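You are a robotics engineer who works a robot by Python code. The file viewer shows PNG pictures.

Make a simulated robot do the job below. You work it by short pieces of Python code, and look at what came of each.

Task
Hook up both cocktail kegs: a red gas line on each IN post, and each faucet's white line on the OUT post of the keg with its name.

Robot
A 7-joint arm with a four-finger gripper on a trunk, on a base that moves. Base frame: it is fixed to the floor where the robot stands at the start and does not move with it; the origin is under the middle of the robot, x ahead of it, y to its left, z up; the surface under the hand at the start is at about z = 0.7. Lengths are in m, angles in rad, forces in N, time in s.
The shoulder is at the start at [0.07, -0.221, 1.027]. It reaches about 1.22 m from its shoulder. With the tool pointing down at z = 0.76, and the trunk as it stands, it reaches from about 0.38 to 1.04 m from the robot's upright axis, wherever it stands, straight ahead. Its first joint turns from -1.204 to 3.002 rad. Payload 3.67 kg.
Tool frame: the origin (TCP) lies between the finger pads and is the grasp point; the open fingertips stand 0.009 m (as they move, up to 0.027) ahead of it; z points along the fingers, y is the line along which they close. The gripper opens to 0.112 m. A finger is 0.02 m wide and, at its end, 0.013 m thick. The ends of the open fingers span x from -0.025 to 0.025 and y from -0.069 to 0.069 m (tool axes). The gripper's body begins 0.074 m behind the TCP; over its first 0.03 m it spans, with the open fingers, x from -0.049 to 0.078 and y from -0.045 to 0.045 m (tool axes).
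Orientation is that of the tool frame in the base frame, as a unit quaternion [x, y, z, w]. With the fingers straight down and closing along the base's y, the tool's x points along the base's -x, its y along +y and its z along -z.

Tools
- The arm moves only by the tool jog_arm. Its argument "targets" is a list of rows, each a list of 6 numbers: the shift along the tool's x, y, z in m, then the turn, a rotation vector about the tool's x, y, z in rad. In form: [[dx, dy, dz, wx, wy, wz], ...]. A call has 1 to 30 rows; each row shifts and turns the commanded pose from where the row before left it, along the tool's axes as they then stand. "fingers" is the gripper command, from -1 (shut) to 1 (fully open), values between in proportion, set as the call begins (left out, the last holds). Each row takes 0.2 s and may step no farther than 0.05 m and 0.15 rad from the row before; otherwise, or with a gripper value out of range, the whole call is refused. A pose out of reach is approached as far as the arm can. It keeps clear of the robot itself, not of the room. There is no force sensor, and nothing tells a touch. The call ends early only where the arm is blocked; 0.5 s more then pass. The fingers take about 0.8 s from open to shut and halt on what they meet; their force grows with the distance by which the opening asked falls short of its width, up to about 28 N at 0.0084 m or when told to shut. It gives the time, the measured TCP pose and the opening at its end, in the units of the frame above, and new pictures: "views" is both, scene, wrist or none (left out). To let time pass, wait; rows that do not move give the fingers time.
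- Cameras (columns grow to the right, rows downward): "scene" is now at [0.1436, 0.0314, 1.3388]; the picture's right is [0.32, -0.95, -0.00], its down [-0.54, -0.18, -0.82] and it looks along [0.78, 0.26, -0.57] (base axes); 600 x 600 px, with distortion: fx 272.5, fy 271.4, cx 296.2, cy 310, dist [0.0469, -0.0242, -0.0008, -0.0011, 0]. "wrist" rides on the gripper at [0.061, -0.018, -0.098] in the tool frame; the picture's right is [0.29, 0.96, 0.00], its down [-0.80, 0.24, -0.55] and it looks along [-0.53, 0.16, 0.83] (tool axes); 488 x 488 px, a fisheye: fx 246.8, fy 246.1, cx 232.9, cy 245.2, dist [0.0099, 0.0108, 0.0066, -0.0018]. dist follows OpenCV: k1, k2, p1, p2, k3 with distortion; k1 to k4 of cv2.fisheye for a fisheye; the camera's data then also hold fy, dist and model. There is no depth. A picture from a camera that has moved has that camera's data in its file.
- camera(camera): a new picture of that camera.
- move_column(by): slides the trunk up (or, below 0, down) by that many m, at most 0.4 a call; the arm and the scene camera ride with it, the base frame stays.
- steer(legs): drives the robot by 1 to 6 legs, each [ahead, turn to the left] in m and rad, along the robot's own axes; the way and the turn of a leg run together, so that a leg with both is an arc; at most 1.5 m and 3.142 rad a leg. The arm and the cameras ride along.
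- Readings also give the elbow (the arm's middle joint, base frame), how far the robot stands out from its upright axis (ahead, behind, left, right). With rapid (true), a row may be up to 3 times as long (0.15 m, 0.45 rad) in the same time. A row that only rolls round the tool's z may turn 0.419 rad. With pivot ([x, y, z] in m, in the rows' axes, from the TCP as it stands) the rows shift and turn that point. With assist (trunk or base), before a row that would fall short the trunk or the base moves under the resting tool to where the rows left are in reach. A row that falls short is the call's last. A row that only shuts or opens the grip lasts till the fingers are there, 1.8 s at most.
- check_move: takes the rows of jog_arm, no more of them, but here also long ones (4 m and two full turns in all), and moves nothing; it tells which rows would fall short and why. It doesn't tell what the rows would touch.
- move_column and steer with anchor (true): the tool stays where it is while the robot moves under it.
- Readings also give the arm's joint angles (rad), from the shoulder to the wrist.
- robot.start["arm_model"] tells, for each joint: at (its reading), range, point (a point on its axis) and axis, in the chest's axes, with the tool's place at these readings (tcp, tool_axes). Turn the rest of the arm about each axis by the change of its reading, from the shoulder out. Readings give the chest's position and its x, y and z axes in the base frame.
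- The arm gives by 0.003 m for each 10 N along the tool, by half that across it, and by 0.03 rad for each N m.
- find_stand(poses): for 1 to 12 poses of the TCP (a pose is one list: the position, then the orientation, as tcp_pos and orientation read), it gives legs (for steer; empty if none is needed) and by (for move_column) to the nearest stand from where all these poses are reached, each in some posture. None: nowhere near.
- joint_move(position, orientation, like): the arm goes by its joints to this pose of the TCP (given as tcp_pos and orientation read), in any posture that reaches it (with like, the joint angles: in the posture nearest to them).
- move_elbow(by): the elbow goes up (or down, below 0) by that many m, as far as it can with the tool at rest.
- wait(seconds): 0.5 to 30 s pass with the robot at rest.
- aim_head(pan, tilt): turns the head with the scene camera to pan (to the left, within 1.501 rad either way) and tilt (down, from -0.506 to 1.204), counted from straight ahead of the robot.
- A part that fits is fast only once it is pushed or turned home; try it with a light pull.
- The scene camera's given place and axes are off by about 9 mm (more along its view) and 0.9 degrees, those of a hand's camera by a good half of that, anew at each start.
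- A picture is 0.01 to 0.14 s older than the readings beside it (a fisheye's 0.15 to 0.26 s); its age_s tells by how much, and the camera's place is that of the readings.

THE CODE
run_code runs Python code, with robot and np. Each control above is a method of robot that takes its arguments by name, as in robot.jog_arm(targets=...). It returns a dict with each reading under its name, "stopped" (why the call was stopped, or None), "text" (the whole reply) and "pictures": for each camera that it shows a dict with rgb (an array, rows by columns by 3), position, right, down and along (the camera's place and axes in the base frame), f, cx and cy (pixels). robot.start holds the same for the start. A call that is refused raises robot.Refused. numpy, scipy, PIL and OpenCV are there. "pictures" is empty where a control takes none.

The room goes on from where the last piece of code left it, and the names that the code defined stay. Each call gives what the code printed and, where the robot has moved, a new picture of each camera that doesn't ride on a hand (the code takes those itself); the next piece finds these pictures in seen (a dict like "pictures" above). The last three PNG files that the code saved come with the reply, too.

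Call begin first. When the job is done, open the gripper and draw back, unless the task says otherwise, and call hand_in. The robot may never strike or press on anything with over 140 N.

Request:
begin()

```text
The code runs in /workdir/runs/start0.
t: 0.0
tcp_pos: [0.5043, 0.1908, 1.0714]
orientation: [-0.001, 1.0, 0.0, 0.0]
opening: 0.112
joint angles: [2.918, -0.157, 0.766, 1.866, -0.051, -1.007, 0.805]
elbow: [0.2088, -0.1144, 1.5172]
trunk travel left (down, up): [-0.475, 0.365]
robot x, y, heading: [0.0035, -0.0009, 0.002]
stands out: [0.572, 0.28, 0.3, 0.3]
chest position: [0.0007, 0.0001, 1.0263]
chest axes: [[1.0, 0.0, -0.0001], [0.0, 1.0, 0.0001], [0.0001, -0.0001, 1.0]]
head pan, tilt: [0.325, 0.607]
at 0 s; pictures: scene
```

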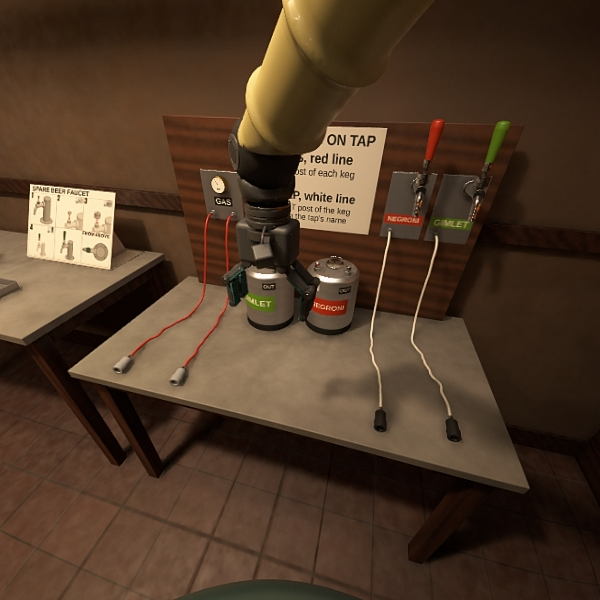

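```python
import numpy as np, cv2
from PIL import Image
print(robot.start.keys())
print(robot.start['arm_model'])
r=robot.camera(camera='wrist')
print(r['text'])
p=r['pictures']['wrist']
print({k:v for k,v in p.items() if k!='rgb'})
Image.fromarray(p['rgb']).resize((976,976),Image.LANCZOS).save('w.png')
r=robot.camera(camera='scene')
p=r['pictures']['scene']
print({k:v for k,v in p.items() if k!='rgb'})
Image.fromarray(p['rgb'][100:500,80:550]).resize((1410,1200),Image.LANCZOS).save('s.png')
```

```text
dict_keys(['stopped', 'text', 't', 'tcp_pos', 'orientation', 'opening', 'joint angles', 'elbow', 'trunk travel left (down, up)', 'robot x, y, heading', 'stands out', 'chest position', 'chest axes', 'head pan, tilt', 'pictures', 'arm_model'])
{'at': [2.91871, -0.15778, 0.76637, 1.86576, -0.05061, -1.0074, 0.80529], 'range': [[-1.15192, 2.96706], [-0.40143, 2.56563], [-2.56563, 2.56563], [0.03491, 2.51327], [-2.86234, 2.86234], [-2.00713, 2.00713], [-3.00197, 3.00197]], 'point': [[0.0699, -0.1361, 0.0001], [0.0699, -0.2214, 0.0001], [0.1039, -0.1969, 0.1504], [0.2082, -0.1146, 0.4912], [0.313, -0.0082, 0.4401], [0.5042, 0.1908, 0.2657], [0.5042, 0.1908, 0.2107]], 'axis': [[0.0, -1.0, 0.0001], [0.9753, 0.0, -0.2209], [0.2182, 0.1572, 0.9632], [-0.7014, 0.7115, 0.0427], [0.5858, 0.6095, -0.5341], [0.721, -0.6929, 0.0001], [0.0001, -0.0001, -1.0]], 'slides': [False, False, False, False, False, False, False], 'tcp': [0.5042, 0.1907, 0.0442], 'tool_axes': [[-1.0, 0.0, -0.0001], [0.0, 1.0, -0.0001], [0.0001, -0.0001, -1.0]]}
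taken
{'position': array([0.4447, 0.172 , 1.1693]), 'right': array([-0.2881,  0.9576,  0.0013]), 'down': array([0.7977, 0.2392, 0.5536]), 'along': array([ 0.5299,  0.1606, -0.8328]), 'f': 246.8, 'cx': 232.9, 'cy': 245.2, 'fy': 246.1, 'dist': array([ 0.0099,  0.0108,  0.0066, -0.0018]), 'model': 'fisheye', 'age_s': 0.218}
{'position': array([0.1436, 0.0314, 1.3388]), 'right': array([ 3.191e-01, -9.477e-01, -1.000e-04]), 'down': array([-0.5408, -0.182 , -0.8212]), 'along': array([ 0.7783,  0.2621, -0.5706]), 'f': 272.5, 'cx': 296.2, 'cy': 310.0, 'fy': 271.4, 'dist': array([ 0.0469, -0.0242, -0.0008, -0.0011,  0.    ]), 'model': 'radial', 'age_s': 0.021}
at 0 s; pictures: w.png, s.png
```

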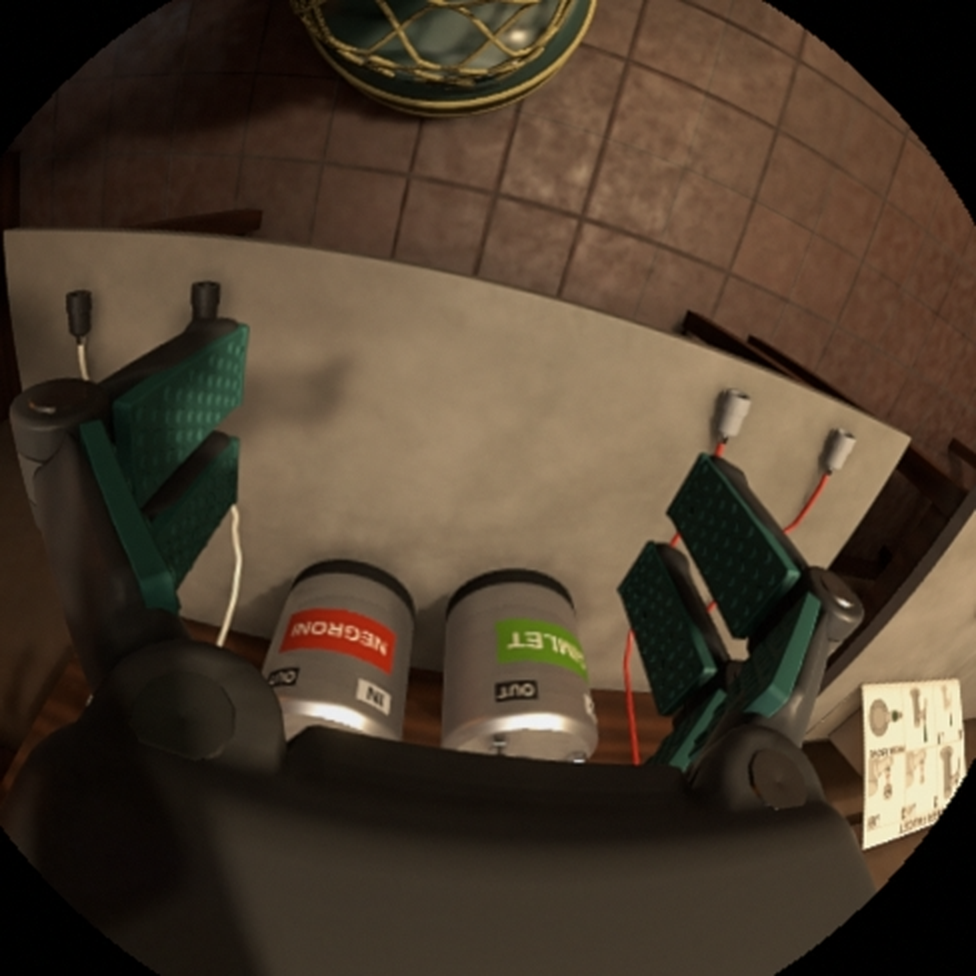

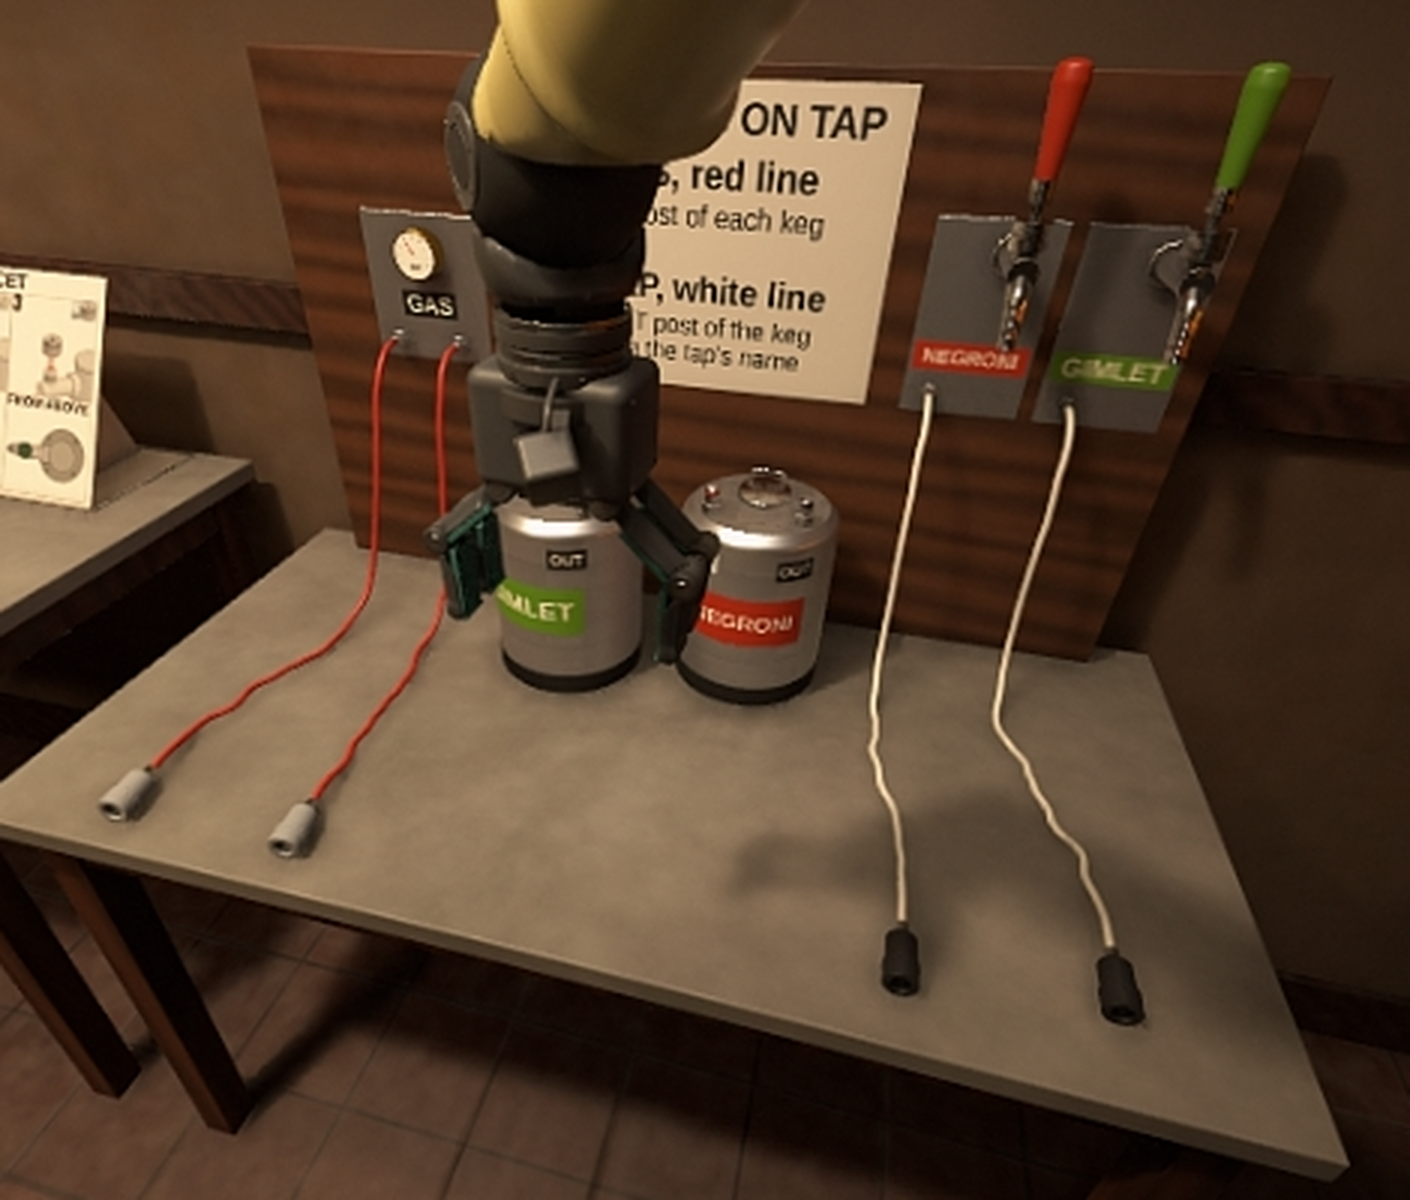

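```python
from scipy.spatial.transform import Rotation as Rot
def ray(p,u,v):
    K=np.array([[p['f'],0,p['cx']],[0,p['fy'],p['cy']],[0,0,1.]])
    pt=np.array([[[u,v]]],float)
    if p['model']=='fisheye':
        x,y=(u-p['cx'])/p['f'],(v-p['cy'])/p['fy']
        td=np.hypot(x,y); k=p['dist']; t=td
        for _ in range(30):
            t=td/(1+k[0]*t**2+k[1]*t**4+k[2]*t**6+k[3]*t**8)
        c=np.array([np.sin(t)*x/max(td,1e-9),np.sin(t)*y/max(td,1e-9),np.cos(t)])
    else:
        q=cv2.undistortPoints(pt,K,np.array(p['dist']))[0,0]; c=np.array([q[0],q[1],1.])
    d=c[0]*np.array(p['right'])+c[1]*np.array(p['down'])+c[2]*np.array(p['along'])
    return np.array(p['position']),d/np.linalg.norm(d)
def proj(p,X):
    X=np.array(X,float)-p['position']
    c=np.array([X@p['right'],X@p['down'],X@p['along']])
    if p['model']=='fisheye':
        r=np.hypot(c[0],c[1]); t=np.arctan2(r,c[2]); k=p['dist']
        td=t*(1+k[0]*t**2+k[1]*t**4+k[2]*t**6+k[3]*t**8)
        return np.array([p['cx']+p['f']*td*c[0]/max(r,1e-9),p['cy']+p['fy']*td*c[1]/max(r,1e-9)])
    K=np.array([[p['f'],0,p['cx']],[0,p['fy'],p['cy']],[0,0,1.]])
    return cv2.projectPoints(c[None],np.zeros(3),np.zeros(3),K,np.array(p['dist']))[0][0,0]
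def onz(p,u,v,z):
    o,d=ray(p,u,v); return o+d*(z-o[2])/d[2]
def tri(obs):
    A=np.zeros((3,3));b=np.zeros(3)
    for p,u,v in obs:
        o,d=ray(p,u,v); M=np.eye(3)-np.outer(d,d); A+=M;b+=M@o
    X=np.linalg.solve(A,b)
    return X,[np.round(proj(p,X)-[u,v],1) for p,u,v in obs]
np.set_printoptions(precision=4,suppress=True,linewidth=150)
S0=p; W0=robot.camera(camera='wrist')['pictures']['wrist']
for n,s,w in [('r1',(122,365),(420,225)),('r2',(178,377),(366,207)),('wN',(380,421),(103,151)),('wG',(453,430),(39,156))]:
    print(n,tri([(S0,*s),(W0,*w)]),onz(S0,*s,0.713))
for n,s in [('corner fl',(68,372)),('fr',(529,487)),('bl',(189,276)),('br',(463,318)),('kegG front',(269,330)),('kegN front',(329,334)),('board r',(443,320)),('board l',(199,282))]:
    print(n,onz(S0,*s,0.70))
```

```text
r1 (array([0.5393, 0.7179, 0.7121]), [array([2.3, 2.2]), array([2.7, 2.2])]) [0.544 0.731 0.713]
r2 (array([0.5516, 0.5225, 0.7169]), [array([3. , 1.6]), array([3.8, 1.7])]) [0.5567 0.5378 0.713 ]
wN (array([ 0.5832, -0.0376,  0.7374]), [array([ 0.9, -0.8]), array([ 1.3, -0.9])]) [ 0.5982 -0.0384  0.713 ]
wG (array([ 0.62  , -0.2026,  0.7318]), [array([ 0.8, -1. ]), array([ 1. , -0.9])]) [ 0.6313 -0.2076  0.713 ]
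corner fl [0.479  0.8753 0.7   ]
fr [ 0.5511 -0.3471  0.7   ]
bl [1.1264 0.9233 0.7   ]
br [ 1.1697 -0.3085  0.7   ]
kegG front [0.8589 0.3788 0.7   ]
kegN front [0.9072 0.1625 0.7   ]
board r [ 1.1311 -0.2347  0.7   ]
board l [1.0898 0.8407 0.7   ]
at 0 s; pictures: none, as the robot has not moved
```

```python
last=robot.start
def pose(r=None):
    r=r or last
    return np.array(r['tcp_pos']),Rot.from_quat(r['orientation'])
def mkrows(p0,R0,p1,R1,step=0.04,astep=0.13):
    rv=(R0.inv()*R1).as_rotvec()
    n=int(max(1,np.ceil(np.linalg.norm(p1-p0)/step),np.ceil(np.linalg.norm(rv)/astep)))
    rows=[];R=R0
    for i in range(n):
        d=R.inv().apply((p1-p0)/n)
        rows.append([*map(float,d),*map(float,rv/n)]); R=R*Rot.from_rotvec(rv/n)
    return rows
def show(r):
    p,R=pose(r)
    print('t',r['t'],'tcp',p,'z',R.as_matrix()[:,2],'x',R.as_matrix()[:,0],'open',r['opening'],'stopped',r['stopped'])
    print('   q',r['joint angles'],'elbow',r['elbow'],'base',r['robot x, y, heading'],'chest z',r['chest position'][2])
def goto(p1,R1=None,step=0.04,astep=0.13,fingers=None,quiet=False,**kw):
    global last
    p0,R0=pose(); p1=np.array(p1,float)
    if R1 is None:R1=R0
    rows=mkrows(p0,R0,p1,R1,step,astep)
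    for i in range(0,len(rows),30):
        a=dict(targets=rows[i:i+30],**kw)
        if fingers is not None:a['fingers']=fingers
        last=robot.jog_arm(**a)
        if last['stopped']: print(last['text']);break
    if not quiet: show(last)
    return last
def chk(p1,R1):
    p0,R0=pose()
    rows=mkrows(p0,R0,np.array(p1,float),R1,0.15,0.4)
    print(robot.check_move(targets=rows)['text'])
def Rzx(z,x):
    z=np.array(z,float);z/=np.linalg.norm(z);x=np.array(x,float);x-=z*(x@z);x/=np.linalg.norm(x)
    return Rot.from_matrix(np.c_[x,np.cross(z,x),z])
def snap(cam='wrist',name=None,crop=None,scale=2,gamma=1.0):
    p=robot.camera(camera=cam)['pictures'][cam]
    if name: save(p,name,crop,scale,gamma)
    return p
def save(p,name,crop=None,scale=2,gamma=1.0,marks=None):
    im=p['rgb']
    if gamma!=1: im=(255*(im/255.)**gamma).astype(np.uint8)
    x0,y0=0,0
    if crop: 
        x0,y0,x1,y1=[int(c) for c in crop]; x0=max(x0,0);y0=max(y0,0); im=im[y0:y1,x0:x1]
    im=cv2.resize(im,None,fx=scale,fy=scale,interpolation=cv2.INTER_CUBIC)
    if crop:
        st=10 if scale>=6 else 20
        for u in range((x0//st+1)*st,x1,st):
            X=int((u-x0+0.5)*scale); cv2.line(im,(X,0),(X,8),(0,255,255),1); cv2.putText(im,str(u),(X-12,20),0,0.4,(0,255,255),1)
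        for v in range((y0//st+1)*st,y1,st):
            Y=int((v-y0+0.5)*scale); cv2.line(im,(0,Y),(8,Y),(0,255,255),1); cv2.putText(im,str(v),(10,Y+4),0,0.4,(0,255,255),1)
    if marks is not None:
        for m in marks:
            u,v=proj(p,m) if len(m)==3 else m
            cv2.circle(im,(int((u-x0+.5)*scale),int((v-y0+.5)*scale)),2,(0,255,0),-1)
    Image.fromarray(im).save(name)
Rdown=Rzx([0,0,-1],[-1,0,0])
goto([0.80,0.28,1.08],Rdown)
robot.wait(seconds=0.5)
W1=snap('wrist','w.png')
```

```text
t 2.1 tcp [0.8014 0.2766 1.0807] z [-0.006 -0.002 -1.   ] x [-1.     0.     0.006] open 0.112 stopped None
   q [2.307, -0.286, 0.757, 0.923, -0.382, -1.429, 0.78] elbow [0.4529, -0.0487, 1.3377] base [0.0035, -0.0009, 0.002] chest z 1.0292
at 3 s; pictures: scene, w.png
```

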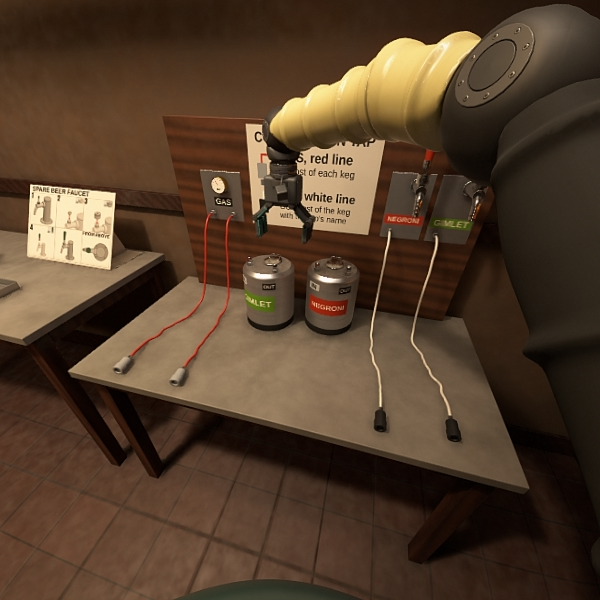

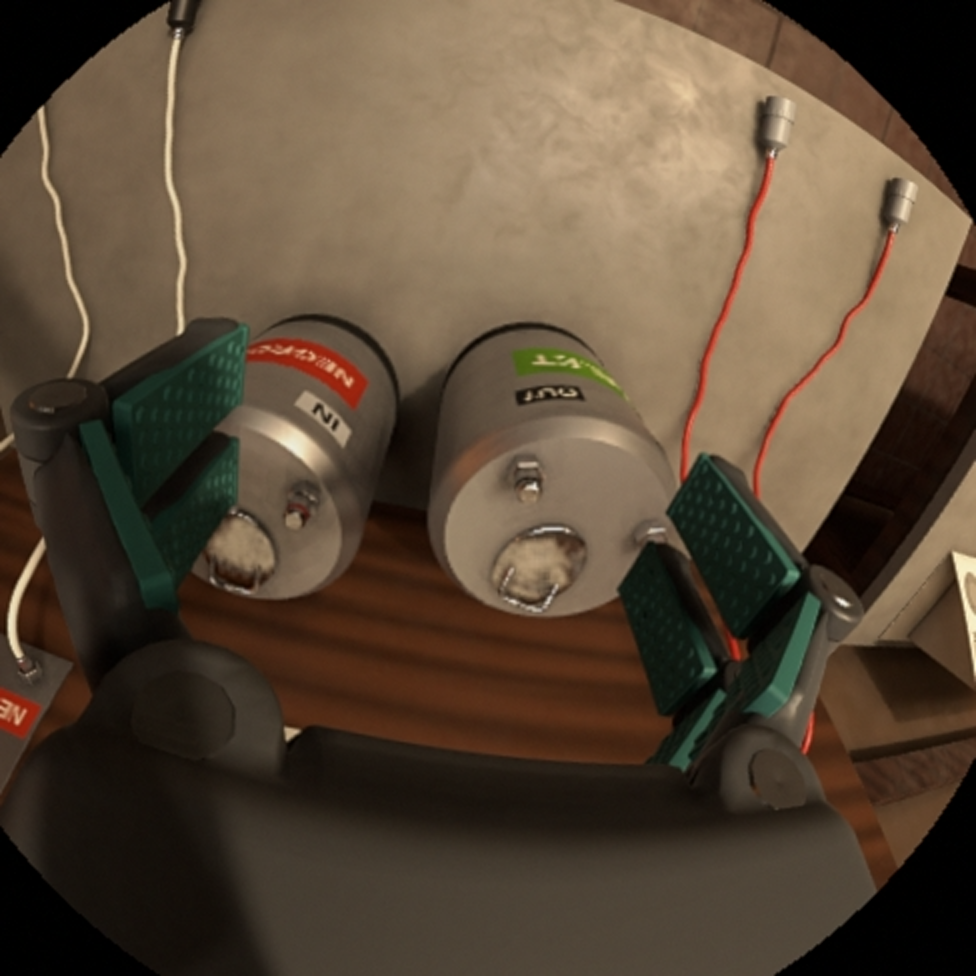

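```python
S1=seen['scene']
goto([0.80,0.42,1.06],Rdown); robot.wait(seconds=0.5)
W2=snap('wrist','w2.png')
goto([0.80,0.14,1.06],Rdown); robot.wait(seconds=0.5)
W3=snap('wrist','w3.png')
S2=snap('scene','s.png',(220,110,400,350),5)
```

```text
t 5.2 tcp [0.7993 0.3884 1.0649] z [ 0.002  0.002 -1.   ] x [-1.     0.002 -0.002] open 0.112 stopped None
   q [1.916, -0.41, 1.553, 0.532, -1.272, -1.759, 0.97] elbow [0.5069, 0.0214, 1.1847] base [0.0035, -0.0009, 0.002] chest z 1.0286
t 7.6 tcp [0.7995 0.1398 1.0614] z [ 0.002  0.004 -1.   ] x [-1.     0.    -0.002] open 0.112 stopped None
   q [1.918, 0.164, 1.559, 1.257, -1.258, -1.71, 1.114] elbow [0.5549, -0.2742, 1.2019] base [0.0035, -0.0009, 0.002] chest z 1.0251
at 8 s; pictures: scene, w2.png, w3.png, s.png
```

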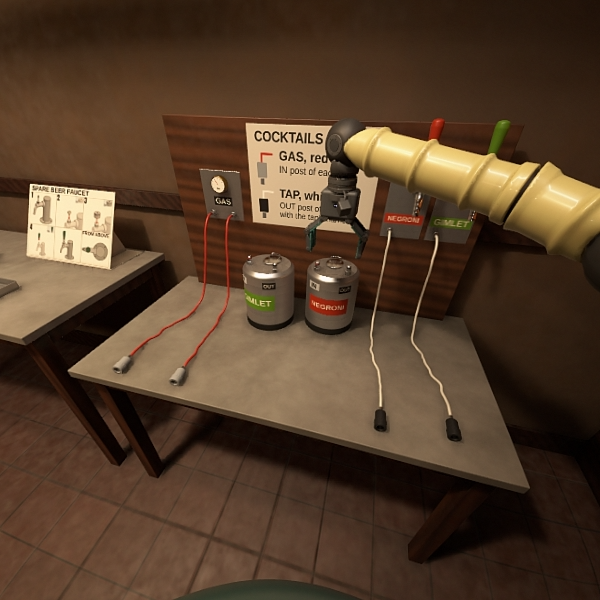

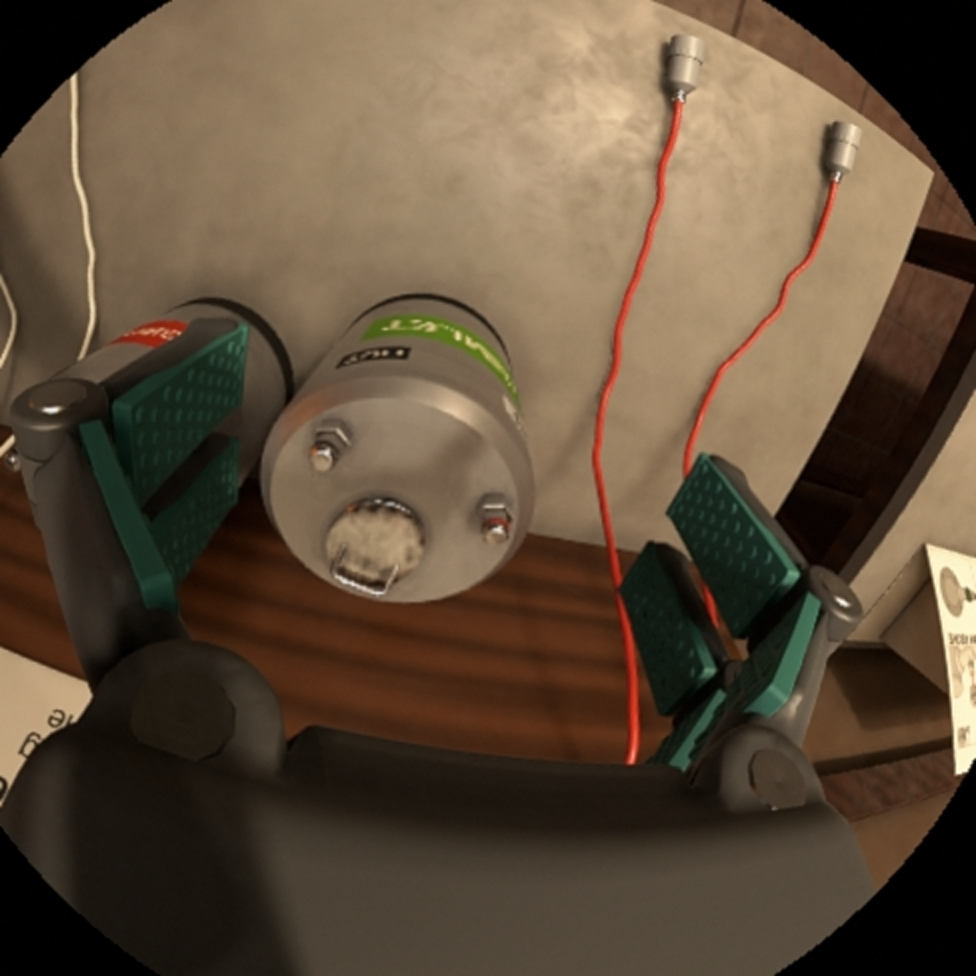

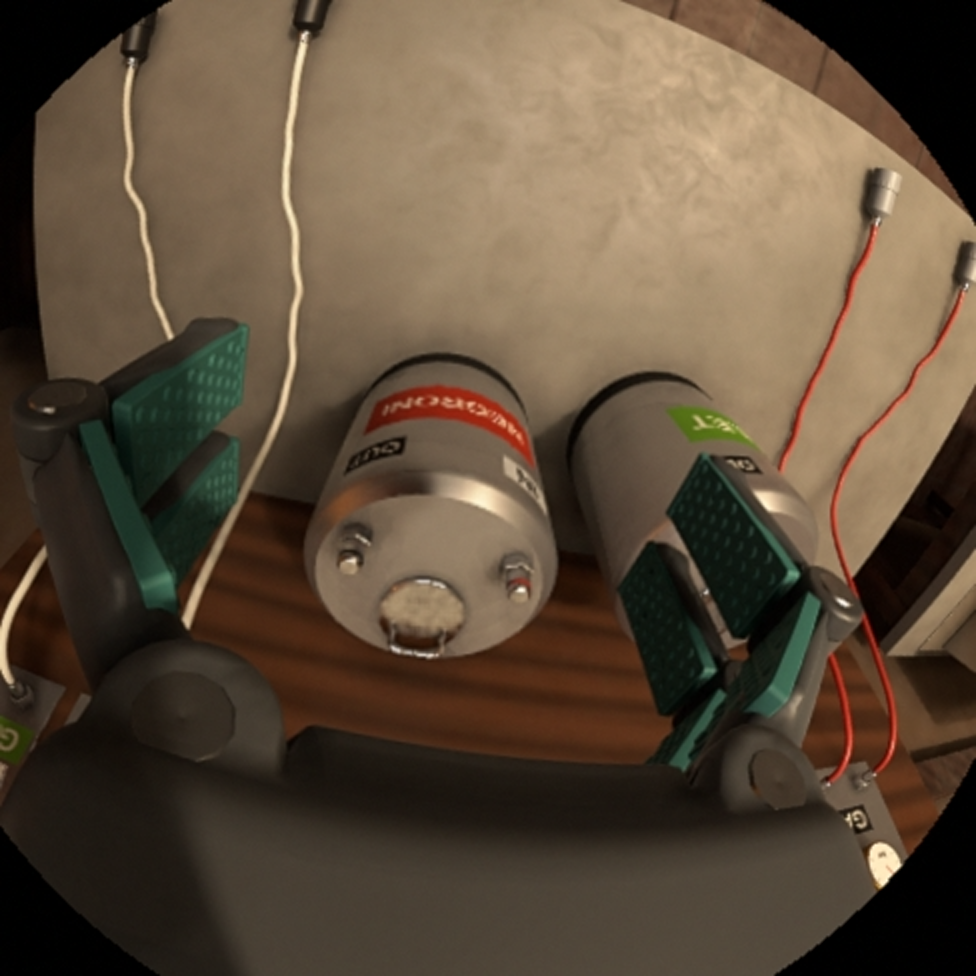

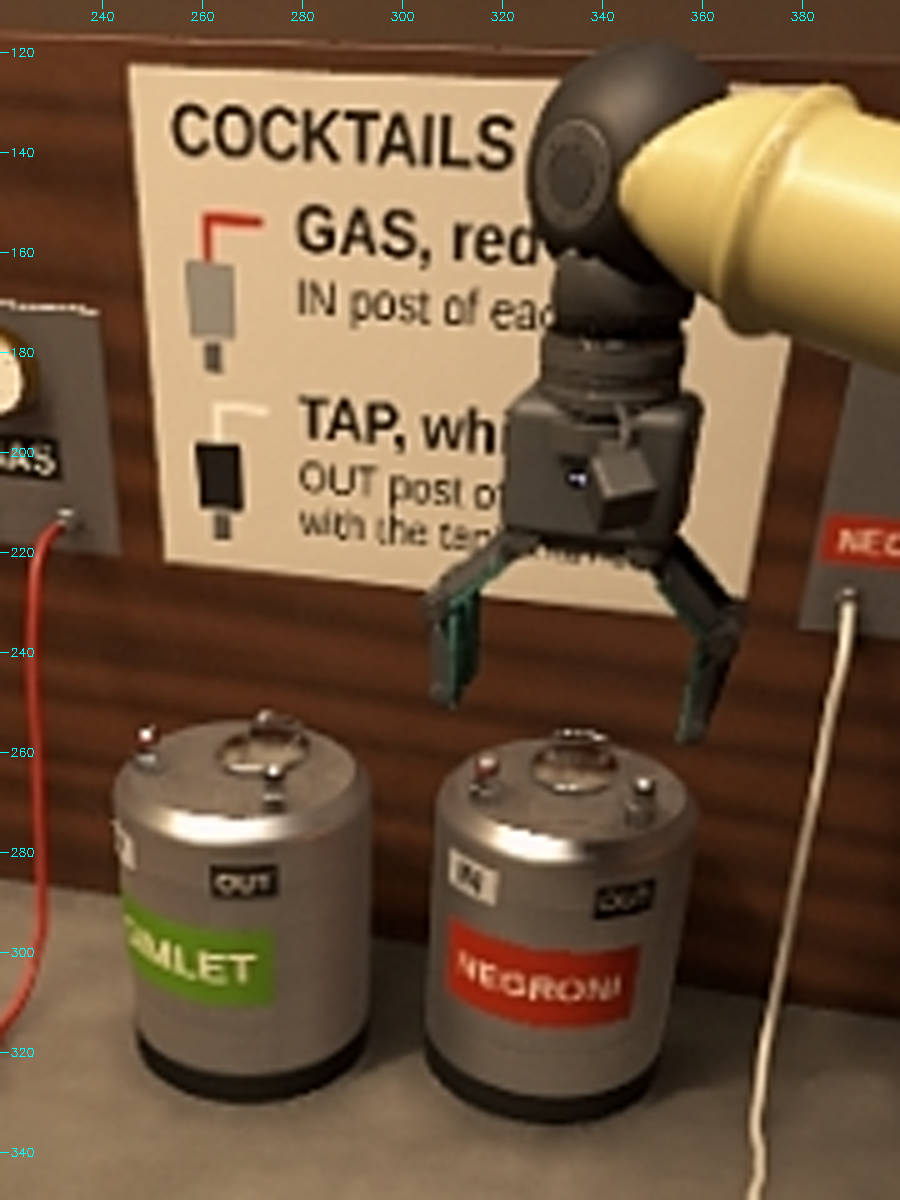

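```python
h=lambda u,v:((u-0.5)/2,(v-0.5)/2)
print('G OUT',tri([(W1,*h(529,490)),(W2,*h(322,461))]))
print('N IN',tri([(W1,*h(296,520)),(W3,*h(519,592))]))
print('G IN',onz(W2,*h(497,535),0.93),'N OUT',onz(W3,*h(348,564),0.93))
print('r2 neck',tri([(W1,*h(772,153)),(W2,*h(680,96)),(W3,*h(877,221))]))
print('r2 mouth',tri([(W1,*h(779,101)),(W2,*h(686,40)),(W3,*h(886,172))]))
print('r1 neck',tri([(W1,*h(894,229)),(W2,*h(837,177)),(W3,*h(965,287))]))
print('r1 mouth',tri([(W1,*h(904,183)),(W2,*h(845,126))]))
print('wN neck',tri([(W1,*h(178,34)),(W3,*h(304,37))]))
print('N hose root',tri([(W1,*h(30,668)),(S1,389,229)]))
print('G hose root',tri([(W3,*h(20,690)),(S1,437,235)]))
print('r hose root',tri([(W3,*h(866,778)),(S1,213,212)]))
```

```text
G OUT (array([0.8751, 0.3339, 0.9557]), [array([-0.1,  0.5]), array([ 0.1, -0.5])])
N IN (array([0.9318, 0.2113, 0.9545]), [array([ 0.4, -1.4]), array([-0.4,  1.4])])
G IN [0.9145 0.4403 0.93  ] N OUT [0.9606 0.1092 0.93  ]
r2 neck (array([0.5821, 0.5114, 0.7225]), [array([ 0.2, -1.1]), array([0.2, 0.1]), array([-0.4,  0.9])])
r2 mouth (array([0.5285, 0.5004, 0.7197]), [array([ 0.1, -1.1]), array([0.2, 0.3]), array([-0.2,  0.7])])
r1 neck (array([0.5679, 0.6929, 0.7225]), [array([ 0.2, -1.5]), array([0.2, 0.4]), array([-0.4,  1. ])])
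r1 mouth (array([0.5254, 0.6665, 0.7399]), [array([ 0.4, -0.4]), array([-0.4,  0.4])])
wN neck (array([ 0.6272, -0.0536,  0.7113]), [array([ 0.1, -0.8]), array([-0.1,  0.9])])
N hose root (array([1.0673, 0.0283, 1.0456]), [array([-1.5,  2.6]), array([-0.5,  1.4])])
G hose root (array([ 1.0784, -0.1163,  1.0389]), [array([-0.8,  1.8]), array([-0.4,  1. ])])
r hose root (array([1.0614, 0.6756, 1.0394]), [array([0.9, 3.8]), array([0.3, 2.5])])
at 8 s; pictures: none, as the robot has not moved
```

```python
goto([0.55,-0.05,1.08],Rdown)
Rfw=Rzx([1,0,0],[0,0,-1])
P=[[0.55,0.69,0.73,*Rdown.as_quat()],[0.55,0.5,0.73,*Rdown.as_quat()],[0.6,-0.05,0.73,*Rdown.as_quat()],[0.63,-0.2,0.73,*Rdown.as_quat()],
   [0.9,0.43,0.97,*Rfw.as_quat()],[0.94,0.11,0.97,*Rfw.as_quat()]]
print(robot.find_stand(poses=[[float(a) for a in q] for q in P])['text'])
r=robot.aim_head(pan=1.3,tilt=0.9); save(r['pictures']['scene'],'s.png',scale=1.5,gamma=0.6)
r=robot.aim_head(pan=0.3,tilt=0.6)
```

```text
t 10.1 tcp [ 0.5514 -0.0528  1.0797] z [ 0.008 -0.004 -1.   ] x [-1.    -0.002 -0.008] open 0.112 stopped None
   q [2.019, 0.67, 1.653, 2.065, -1.096, -1.716, 1.443] elbow [0.4538, -0.5142, 1.2182] base [0.0035, -0.0009, 0.002] chest z 1.0281
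legs: [[0.0, 1.25], [0.2372, 0.0], [0.0, -1.25]]
by: 0.0
at 13 s; pictures: scene, s.png
```

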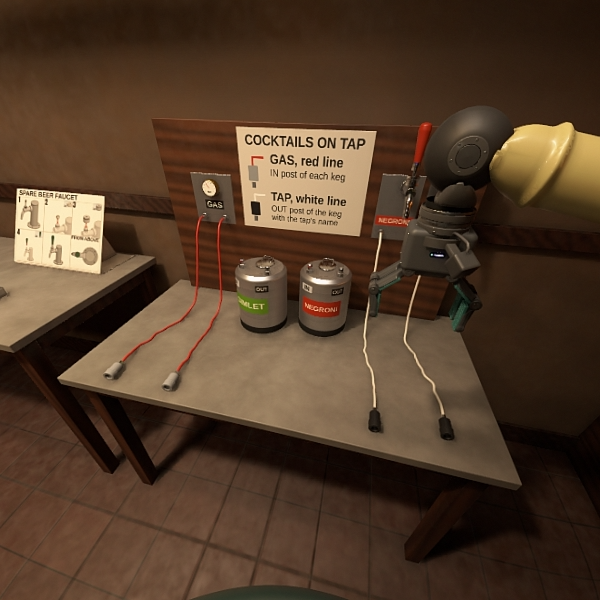

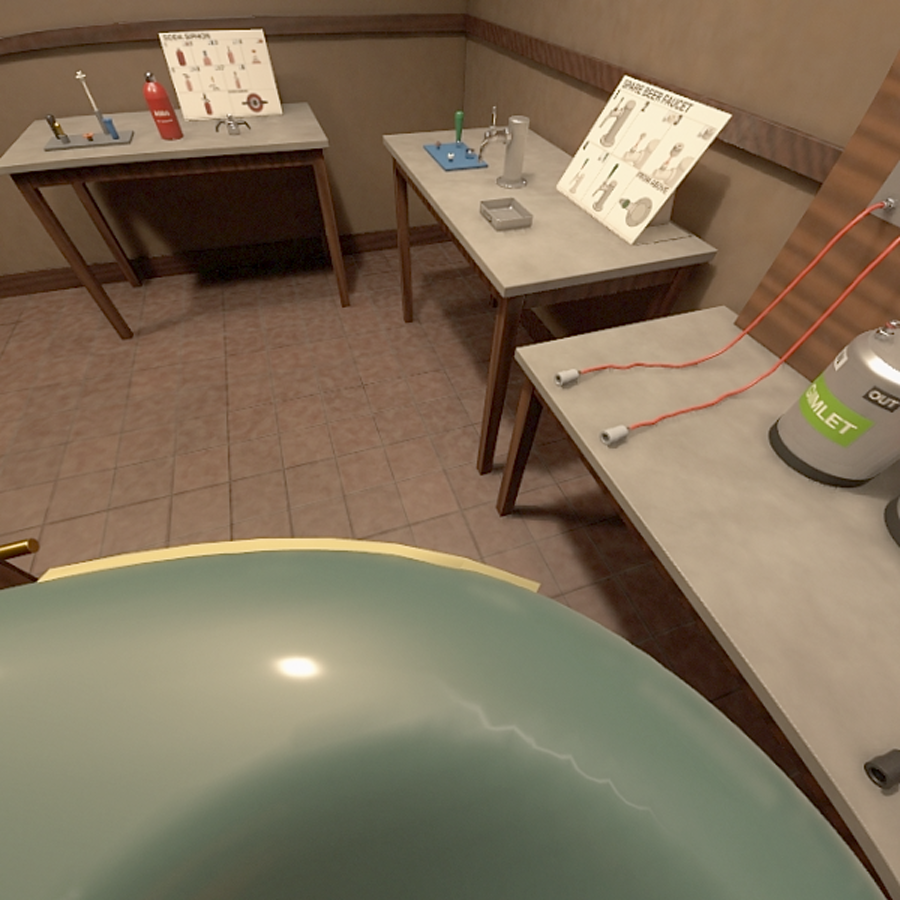

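```python
last=robot.steer(legs=[[0,1.35],[0.37,0],[0,-1.35]]); print(last['text'])
last=robot.aim_head(pan=-0.05,tilt=0.55)
```

```text
t: 22.6
tcp_pos: [0.6288, 0.2912, 1.0805]
orientation: [0.009, 1.0, -0.003, 0.002]
opening: 0.112
joint angles: [2.025, 0.67, 1.646, 2.063, -1.087, -1.714, 1.44]
elbow: [0.5253, -0.1681, 1.2203]
trunk travel left (down, up): [-0.476, 0.364]
robot x, y, heading: [0.0836, 0.3559, -0.018]
stands out: [0.599, 0.28, 0.3, 0.596]
chest position: [0.08, 0.3533, 1.0273]
chest axes: [[0.9999, -0.0171, -0.0001], [0.0171, 0.9999, 0.0006], [0.0001, -0.0006, 1.0]]
head pan, tilt: [0.298, 0.6]
at 24 s; pictures: scene
```

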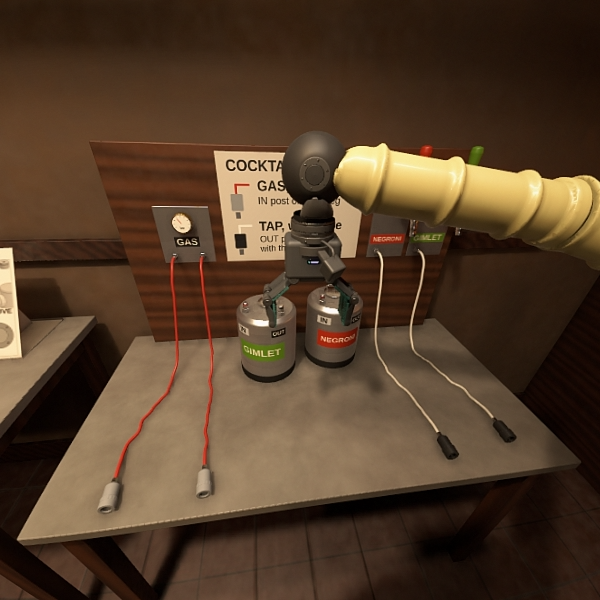

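```python
def Rt(pitch,yaw=0,roll=0):
    # pitch 0: down, 90: forward (deg)
    return Rot.from_euler('z',yaw,degrees=True)*Rot.from_euler('y',-pitch,degrees=True)*Rdown*Rot.from_euler('z',roll,degrees=True)
def settle(t=0.6):
    global last
    last=robot.wait(seconds=t); return last
views=[]
def rec():
    settle(); p=snap('wrist'); p['tcp']=np.array(last['tcp_pos']); p['R']=Rot.from_quat(last['orientation']); views.append(p); return p
for pos,R in [([0.80,0.27,1.07],Rt(0)),([0.80,0.40,1.06],Rt(0,-35)),([0.82,0.16,1.06],Rt(0,35)),([0.78,0.27,1.05],Rt(25)),([0.76,0.27,0.98],Rt(30,0,35)),([0.76,0.30,0.98],Rt(30,0,-35)),([0.72,0.30,0.9],Rt(45))]:
    goto(pos,R); rec()
Image.fromarray(np.vstack([np.hstack([v['rgb'] for v in views[:3]]),np.hstack([v['rgb'] for v in views[3:6]])])).save('m.png')
```

```text
t 25.4 tcp [0.8006 0.271  1.0689] z [-0.004 -0.002 -1.   ] x [-1.    -0.002  0.004] open 0.112 stopped None
   q [1.995, 0.59, 1.515, 1.689, -1.194, -1.714, 1.1] elbow [0.5552, -0.1366, 1.2107] base [0.0836, 0.3559, -0.017] chest z 1.0286
t 27.5 tcp [0.7981 0.3998 1.0607] z [-0.0013  0.0025 -1.    ] x [-0.8189  0.5739  0.0025] open 0.112 stopped None
   q [2.028, 0.377, 1.457, 1.602, -1.143, -1.616, 1.808] elbow [0.5894, -0.0304, 1.2446] base [0.0837, 0.3559, -0.017] chest z 1.0286
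t 30.7 tcp [0.8206 0.1589 1.0624] z [ 0.0018 -0.0057 -1.    ] x [-0.82   -0.5723  0.0018] open 0.112 stopped None
   q [1.991, 0.745, 1.491, 1.686, -1.243, -1.74, 0.332] elbow [0.5145, -0.2012, 1.1925] base [0.0837, 0.3559, -0.017] chest z 1.0282
t 33.1 tcp [0.7773 0.2705 1.0486] z [ 0.4255 -0.0004 -0.905 ] x [-0.905   0.002  -0.4255] open 0.112 stopped None
   q [2.059, 0.695, 1.456, 2.014, -1.571, -1.473, 1.304] elbow [0.516, -0.1802, 1.2222] base [0.0837, 0.3559, -0.017] chest z 1.0277
t 35.1 tcp [0.7608 0.2694 0.9805] z [ 0.5002 -0.0006 -0.8659] x [-0.7076  0.5761 -0.4092] open 0.112 stopped None
   q [1.998, 0.728, 1.403, 2.15, -1.759, -1.408, 2.042] elbow [0.5174, -0.1945, 1.1931] base [0.0837, 0.3559, -0.017] chest z 1.028
t 38.1 tcp [0.7592 0.3009 0.9774] z [ 0.5002  0.0006 -0.8659] x [-0.7076 -0.5761 -0.4092] open 0.112 stopped None
   q [2.049, 0.656, 1.349, 2.135, -1.738, -1.372, 0.871] elbow [0.531, -0.1631, 1.2173] base [0.0837, 0.3559, -0.017] chest z 1.0269
t 40.3 tcp [0.7204 0.2998 0.9007] z [ 0.7075  0.0029 -0.7068] x [-0.7068  0.0034 -0.7074] open 0.112 stopped None
   q [1.899, 0.674, 1.304, 2.361, -2.222, -1.447, 1.766] elbow [0.5506, -0.1726, 1.1548] base [0.0837, 0.3559, -0.017] chest z 1.0292
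at 41 s; pictures: scene, m.png
```

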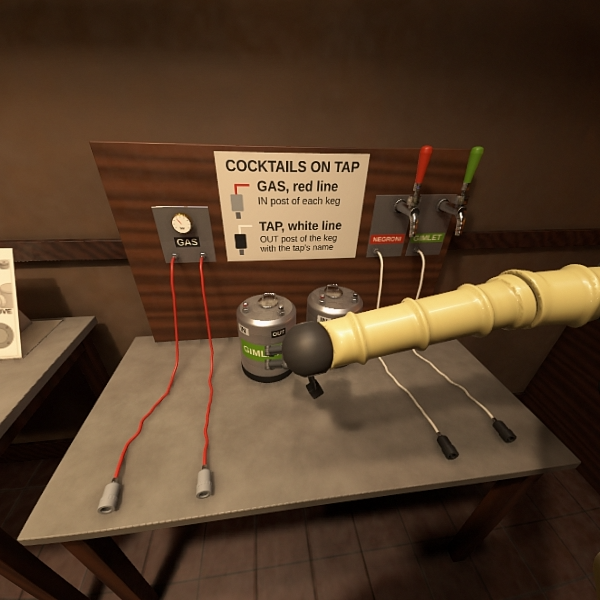

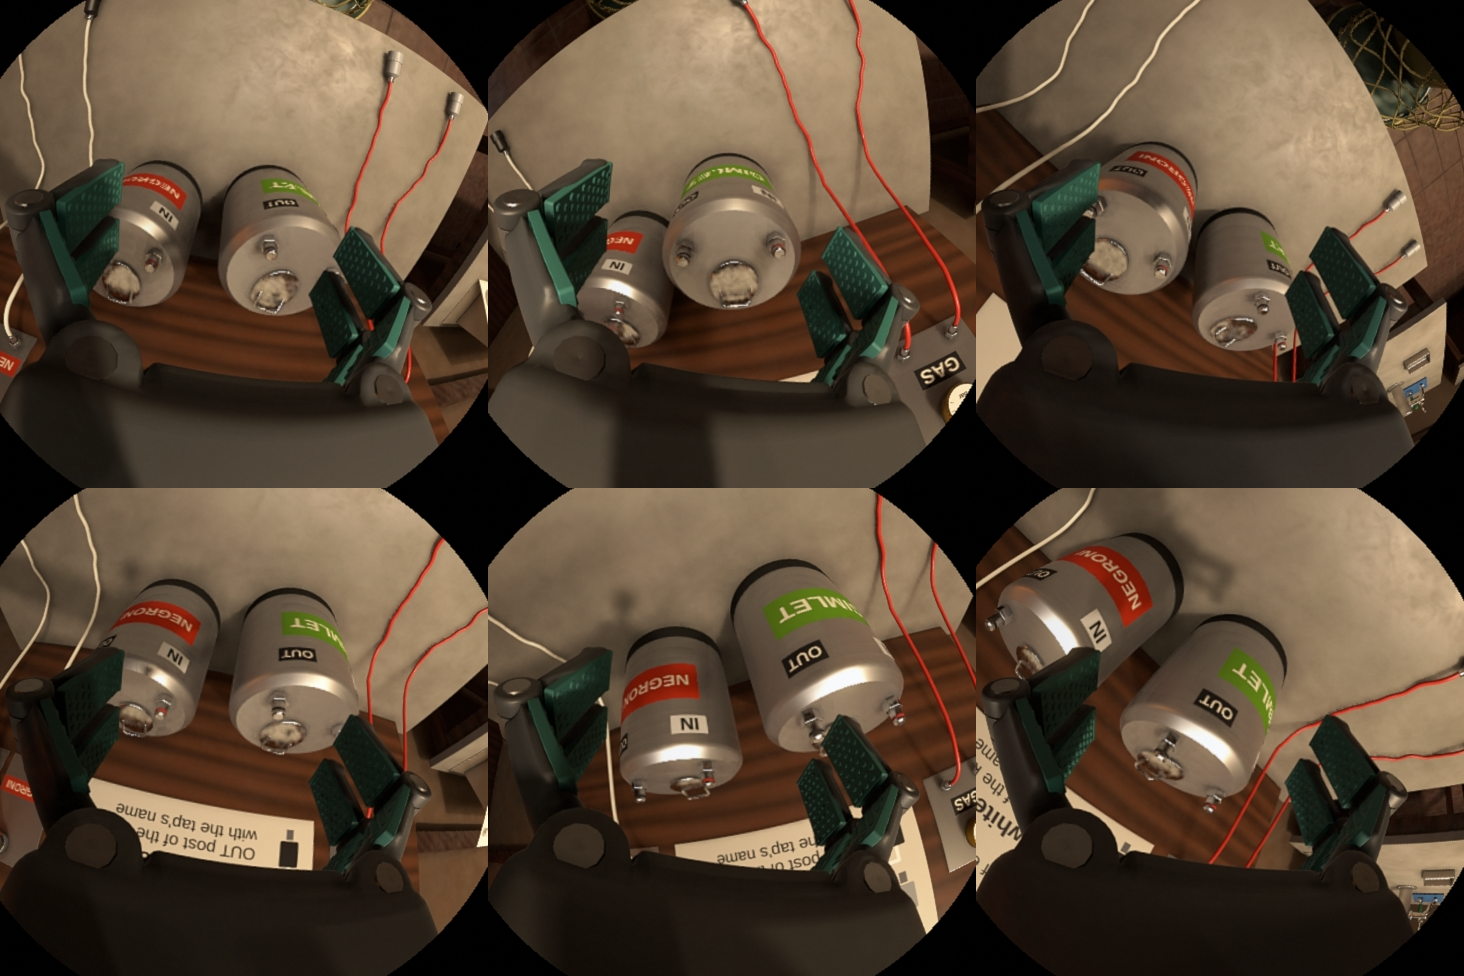

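```python
AM=robot.start['arm_model']
q0=np.array(AM['at']);PT=np.array(AM['point']);AX=np.array(AM['axis']);RG=np.array(AM['range'])
def fk(q,chest=None):
    R=np.eye(3);t=np.zeros(3);pts=[]
    for i in range(7):
        pts.append(R@PT[i]+t)
        Ri=Rot.from_rotvec(AX[i]/np.linalg.norm(AX[i])*(q[i]-q0[i])).as_matrix()
        t=t+R@(PT[i]-Ri@PT[i]);R=R@Ri
    p=R@np.array(AM['tcp'])+t; M=R@np.array(AM['tool_axes']).T
    if chest is None: chest=(np.array(last['chest position']),np.array(last['chest axes']).T)
    return chest[0]+chest[1]@p,Rot.from_matrix(chest[1]@M),[chest[0]+chest[1]@a for a in pts]
print(fk(last['joint angles'])[0],last['tcp_pos'])
from scipy.optimize import least_squares
def iks(p,R,n=60,chest=None,seed=0):
    rng=np.random.default_rng(seed);out=[]
    for _ in range(n):
        qi=rng.uniform(RG[:,0],RG[:,1])
        def f(q):
            a,b,_=fk(q,chest);return np.r_[a-p,0.3*(b*R.inv()).as_rotvec()]
        s=least_squares(f,qi,bounds=(RG[:,0],RG[:,1]),max_nfev=60)
        if s.cost<1e-8: out.append(s.x)
    return out
for q in sorted(iks(np.array([0.9,0.3,0.97]),Rt(90),40),key=lambda q:q[0]): print(np.round(q,2),np.round(fk(q)[2][3],2))
chk([0.8,0.3,1.0],Rt(90))
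```

```text
[0.7191 0.2983 0.9027] [0.7203, 0.2996, 0.9012]
[ 0.79  0.42  2.36  2.1  -0.3   1.28 -2.23] [ 0.51 -0.06  0.7 ]
[ 0.79  0.42  2.35  2.1   2.84 -1.28  0.92] [ 0.51 -0.06  0.71]
[ 0.85  0.47  2.27  2.1   2.86 -1.3   1.  ] [ 0.52 -0.09  0.73]
[ 0.86  0.47  2.27  2.1   2.86 -1.3   1.  ] [ 0.52 -0.09  0.74]
[ 0.87  0.48  2.25  2.1   2.86 -1.31  1.02] [ 0.52 -0.09  0.74]
[ 1.2   0.63  1.87  2.1  -0.19  1.39 -1.78] [ 0.55 -0.16  0.88]
[ 1.26  0.65  1.8   2.1  -0.17  1.4  -1.73] [ 0.56 -0.16  0.9 ]
[ 1.31  0.66  1.74  2.1  -0.16  1.4  -1.68] [ 0.56 -0.16  0.92]
[ 1.47  0.67  1.56  2.1  -0.11  1.42 -1.55] [ 0.57 -0.17  0.98]
[ 1.9   0.57  1.06  2.1   0.03  1.44 -1.15] [ 0.58 -0.13  1.16]
[ 1.96  0.54  1.    2.1   0.05  1.43 -1.09] [ 0.58 -0.12  1.18]
[ 2.1   0.44  0.82  2.1   0.11  1.42 -0.92] [ 0.57 -0.08  1.25]
[ 2.35  0.14  0.5   2.1   0.24  1.35 -0.51] [0.54 0.07 1.37]
[ 2.41  0.01  0.4   2.1  -2.86 -1.31  2.79] [0.52 0.13 1.39]
[ 2.41  0.01  0.39  2.1  -2.86 -1.31  2.79] [0.52 0.14 1.39]
[ 2.41  0.    0.39  2.1  -2.86 -1.31  2.8 ] [0.52 0.14 1.39]
[ 2.42 -0.02  0.37  2.1   0.29  1.3  -0.31] [0.51 0.15 1.4 ]
every row is in reach
at 41 s; pictures: scene
```

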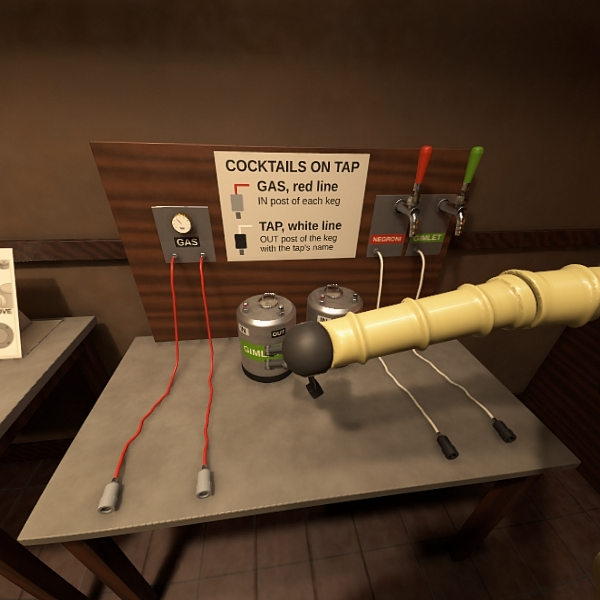

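```python
goto([0.68,0.25,1.05],Rt(30))
q=np.array(last['joint angles']); q[4]+=np.pi; q[5]*=-1; q[6]-=np.pi
print(q)
try:
    last=robot.joint_move(position=[0.74,0.25,1.08],orientation=[float(a) for a in Rt(60).as_quat()],like=[float(a) for a in q]); show(last)
except robot.Refused as e: print(e)
```

```text
t 42.3 tcp [0.6795 0.2512 1.0507] z [ 0.4969 -0.0019 -0.8678] x [-0.8678 -0.0005 -0.4969] open 0.112 stopped None
   q [2.117, 0.796, 1.492, 2.269, -1.595, -1.506, 1.459] elbow [0.4742, -0.2195, 1.2277] base [0.0837, 0.3559, -0.017] chest z 1.0269
[ 2.117   0.796   1.492   2.269   1.5466  1.506  -1.6826]
t 48.1 tcp [0.7398 0.2496 1.0795] z [ 0.866   0.0007 -0.5   ] x [-0.5     0.0027 -0.866 ] open 0.112 stopped None
   q [2.175, 0.799, 1.337, 2.363, 0.955, 1.41, -1.503] elbow [0.4669, -0.2243, 1.2414] base [0.0837, 0.3559, -0.017] chest z 1.028
at 48 s; pictures: scene
```

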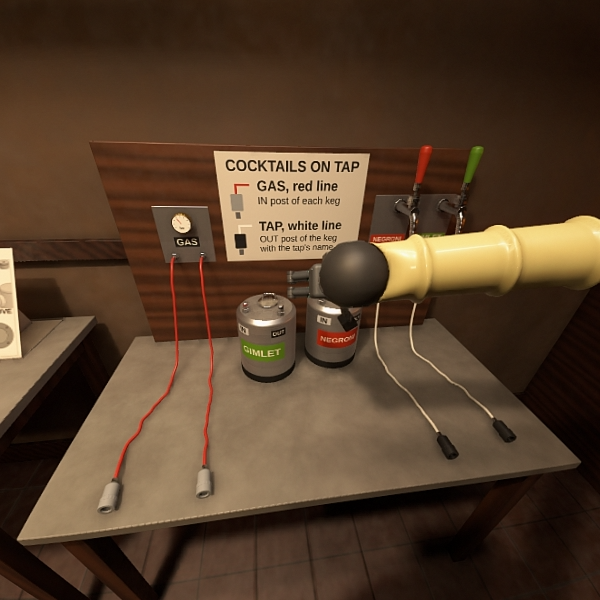

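```python
for pos,R in [([0.84,0.40,1.04],Rt(90)),([0.84,0.30,1.04],Rt(90)),([0.88,0.20,1.04],Rt(90)),([0.89,0.10,1.04],Rt(90)),([0.84,0.28,1.04],Rt(90,0,40)),([0.84,0.28,1.04],Rt(90,0,-40))]:
    goto(pos,R); rec()
Image.fromarray(np.vstack([np.hstack([v['rgb'] for v in views[7:10]]),np.hstack([v['rgb'] for v in views[10:13]])])).save('m.png')
```

```text
t 49.5 tcp [0.8404 0.3989 1.0407] z [ 1.     -0.0014  0.    ] x [-0.     -0.0042 -1.    ] open 0.112 stopped None
   q [1.977, 0.407, 1.183, 2.147, 0.225, 1.604, -1.199] elbow [0.6004, -0.0522, 1.2101] base [0.0836, 0.3559, -0.018] chest z 1.029
t 51.3 tcp [0.8393 0.2989 1.0422] z [ 1.     -0.0014  0.    ] x [-0.     -0.0042 -1.    ] open 0.112 stopped None
   q [2.023, 0.614, 1.117, 2.246, 0.161, 1.504, -1.211] elbow [0.5465, -0.1464, 1.203] base [0.0837, 0.3559, -0.017] chest z 1.0257
t 53.1 tcp [0.8791 0.1995 1.0379] z [ 1.     -0.      0.0014] x [ 0.0014  0.0028 -1.    ] open 0.112 stopped None
   q [2.033, 0.806, 1.052, 2.21, 0.065, 1.295, -1.232] elbow [0.4904, -0.2293, 1.1838] base [0.0837, 0.3559, -0.017] chest z 1.0287
t 55.2 tcp [0.8876 0.1035 1.0401] z [ 1.     -0.0042  0.    ] x [-0.     -0.0014 -1.    ] open 0.112 stopped None
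   q [2.084, 0.993, 0.997, 2.199, 0.012, 1.112, -1.276] elbow [0.4196, -0.2906, 1.1596] base [0.0836, 0.3559, -0.017] chest z 1.0253
t 58.2 tcp [0.8417 0.2773 1.0404] z [ 1.     -0.0005  0.0013] x [ 0.0013  0.6479 -0.7617] open 0.112 stopped None
   q [1.859, 0.714, 1.292, 2.257, 0.096, 1.489, -0.663] elbow [0.5452, -0.1868, 1.1319] base [0.0837, 0.3559, -0.017] chest z 1.0252
t 61.5 tcp [0.8392 0.2792 1.0398] z [1.     0.0015 0.004 ] x [ 0.004  -0.6479 -0.7617] open 0.112 stopped None
   q [2.241, 0.541, 0.859, 2.262, 0.195, 1.433, -1.689] elbow [0.5162, -0.1157, 1.2934] base [0.0837, 0.3559, -0.017] chest z 1.0268
at 62 s; pictures: scene, m.png
```

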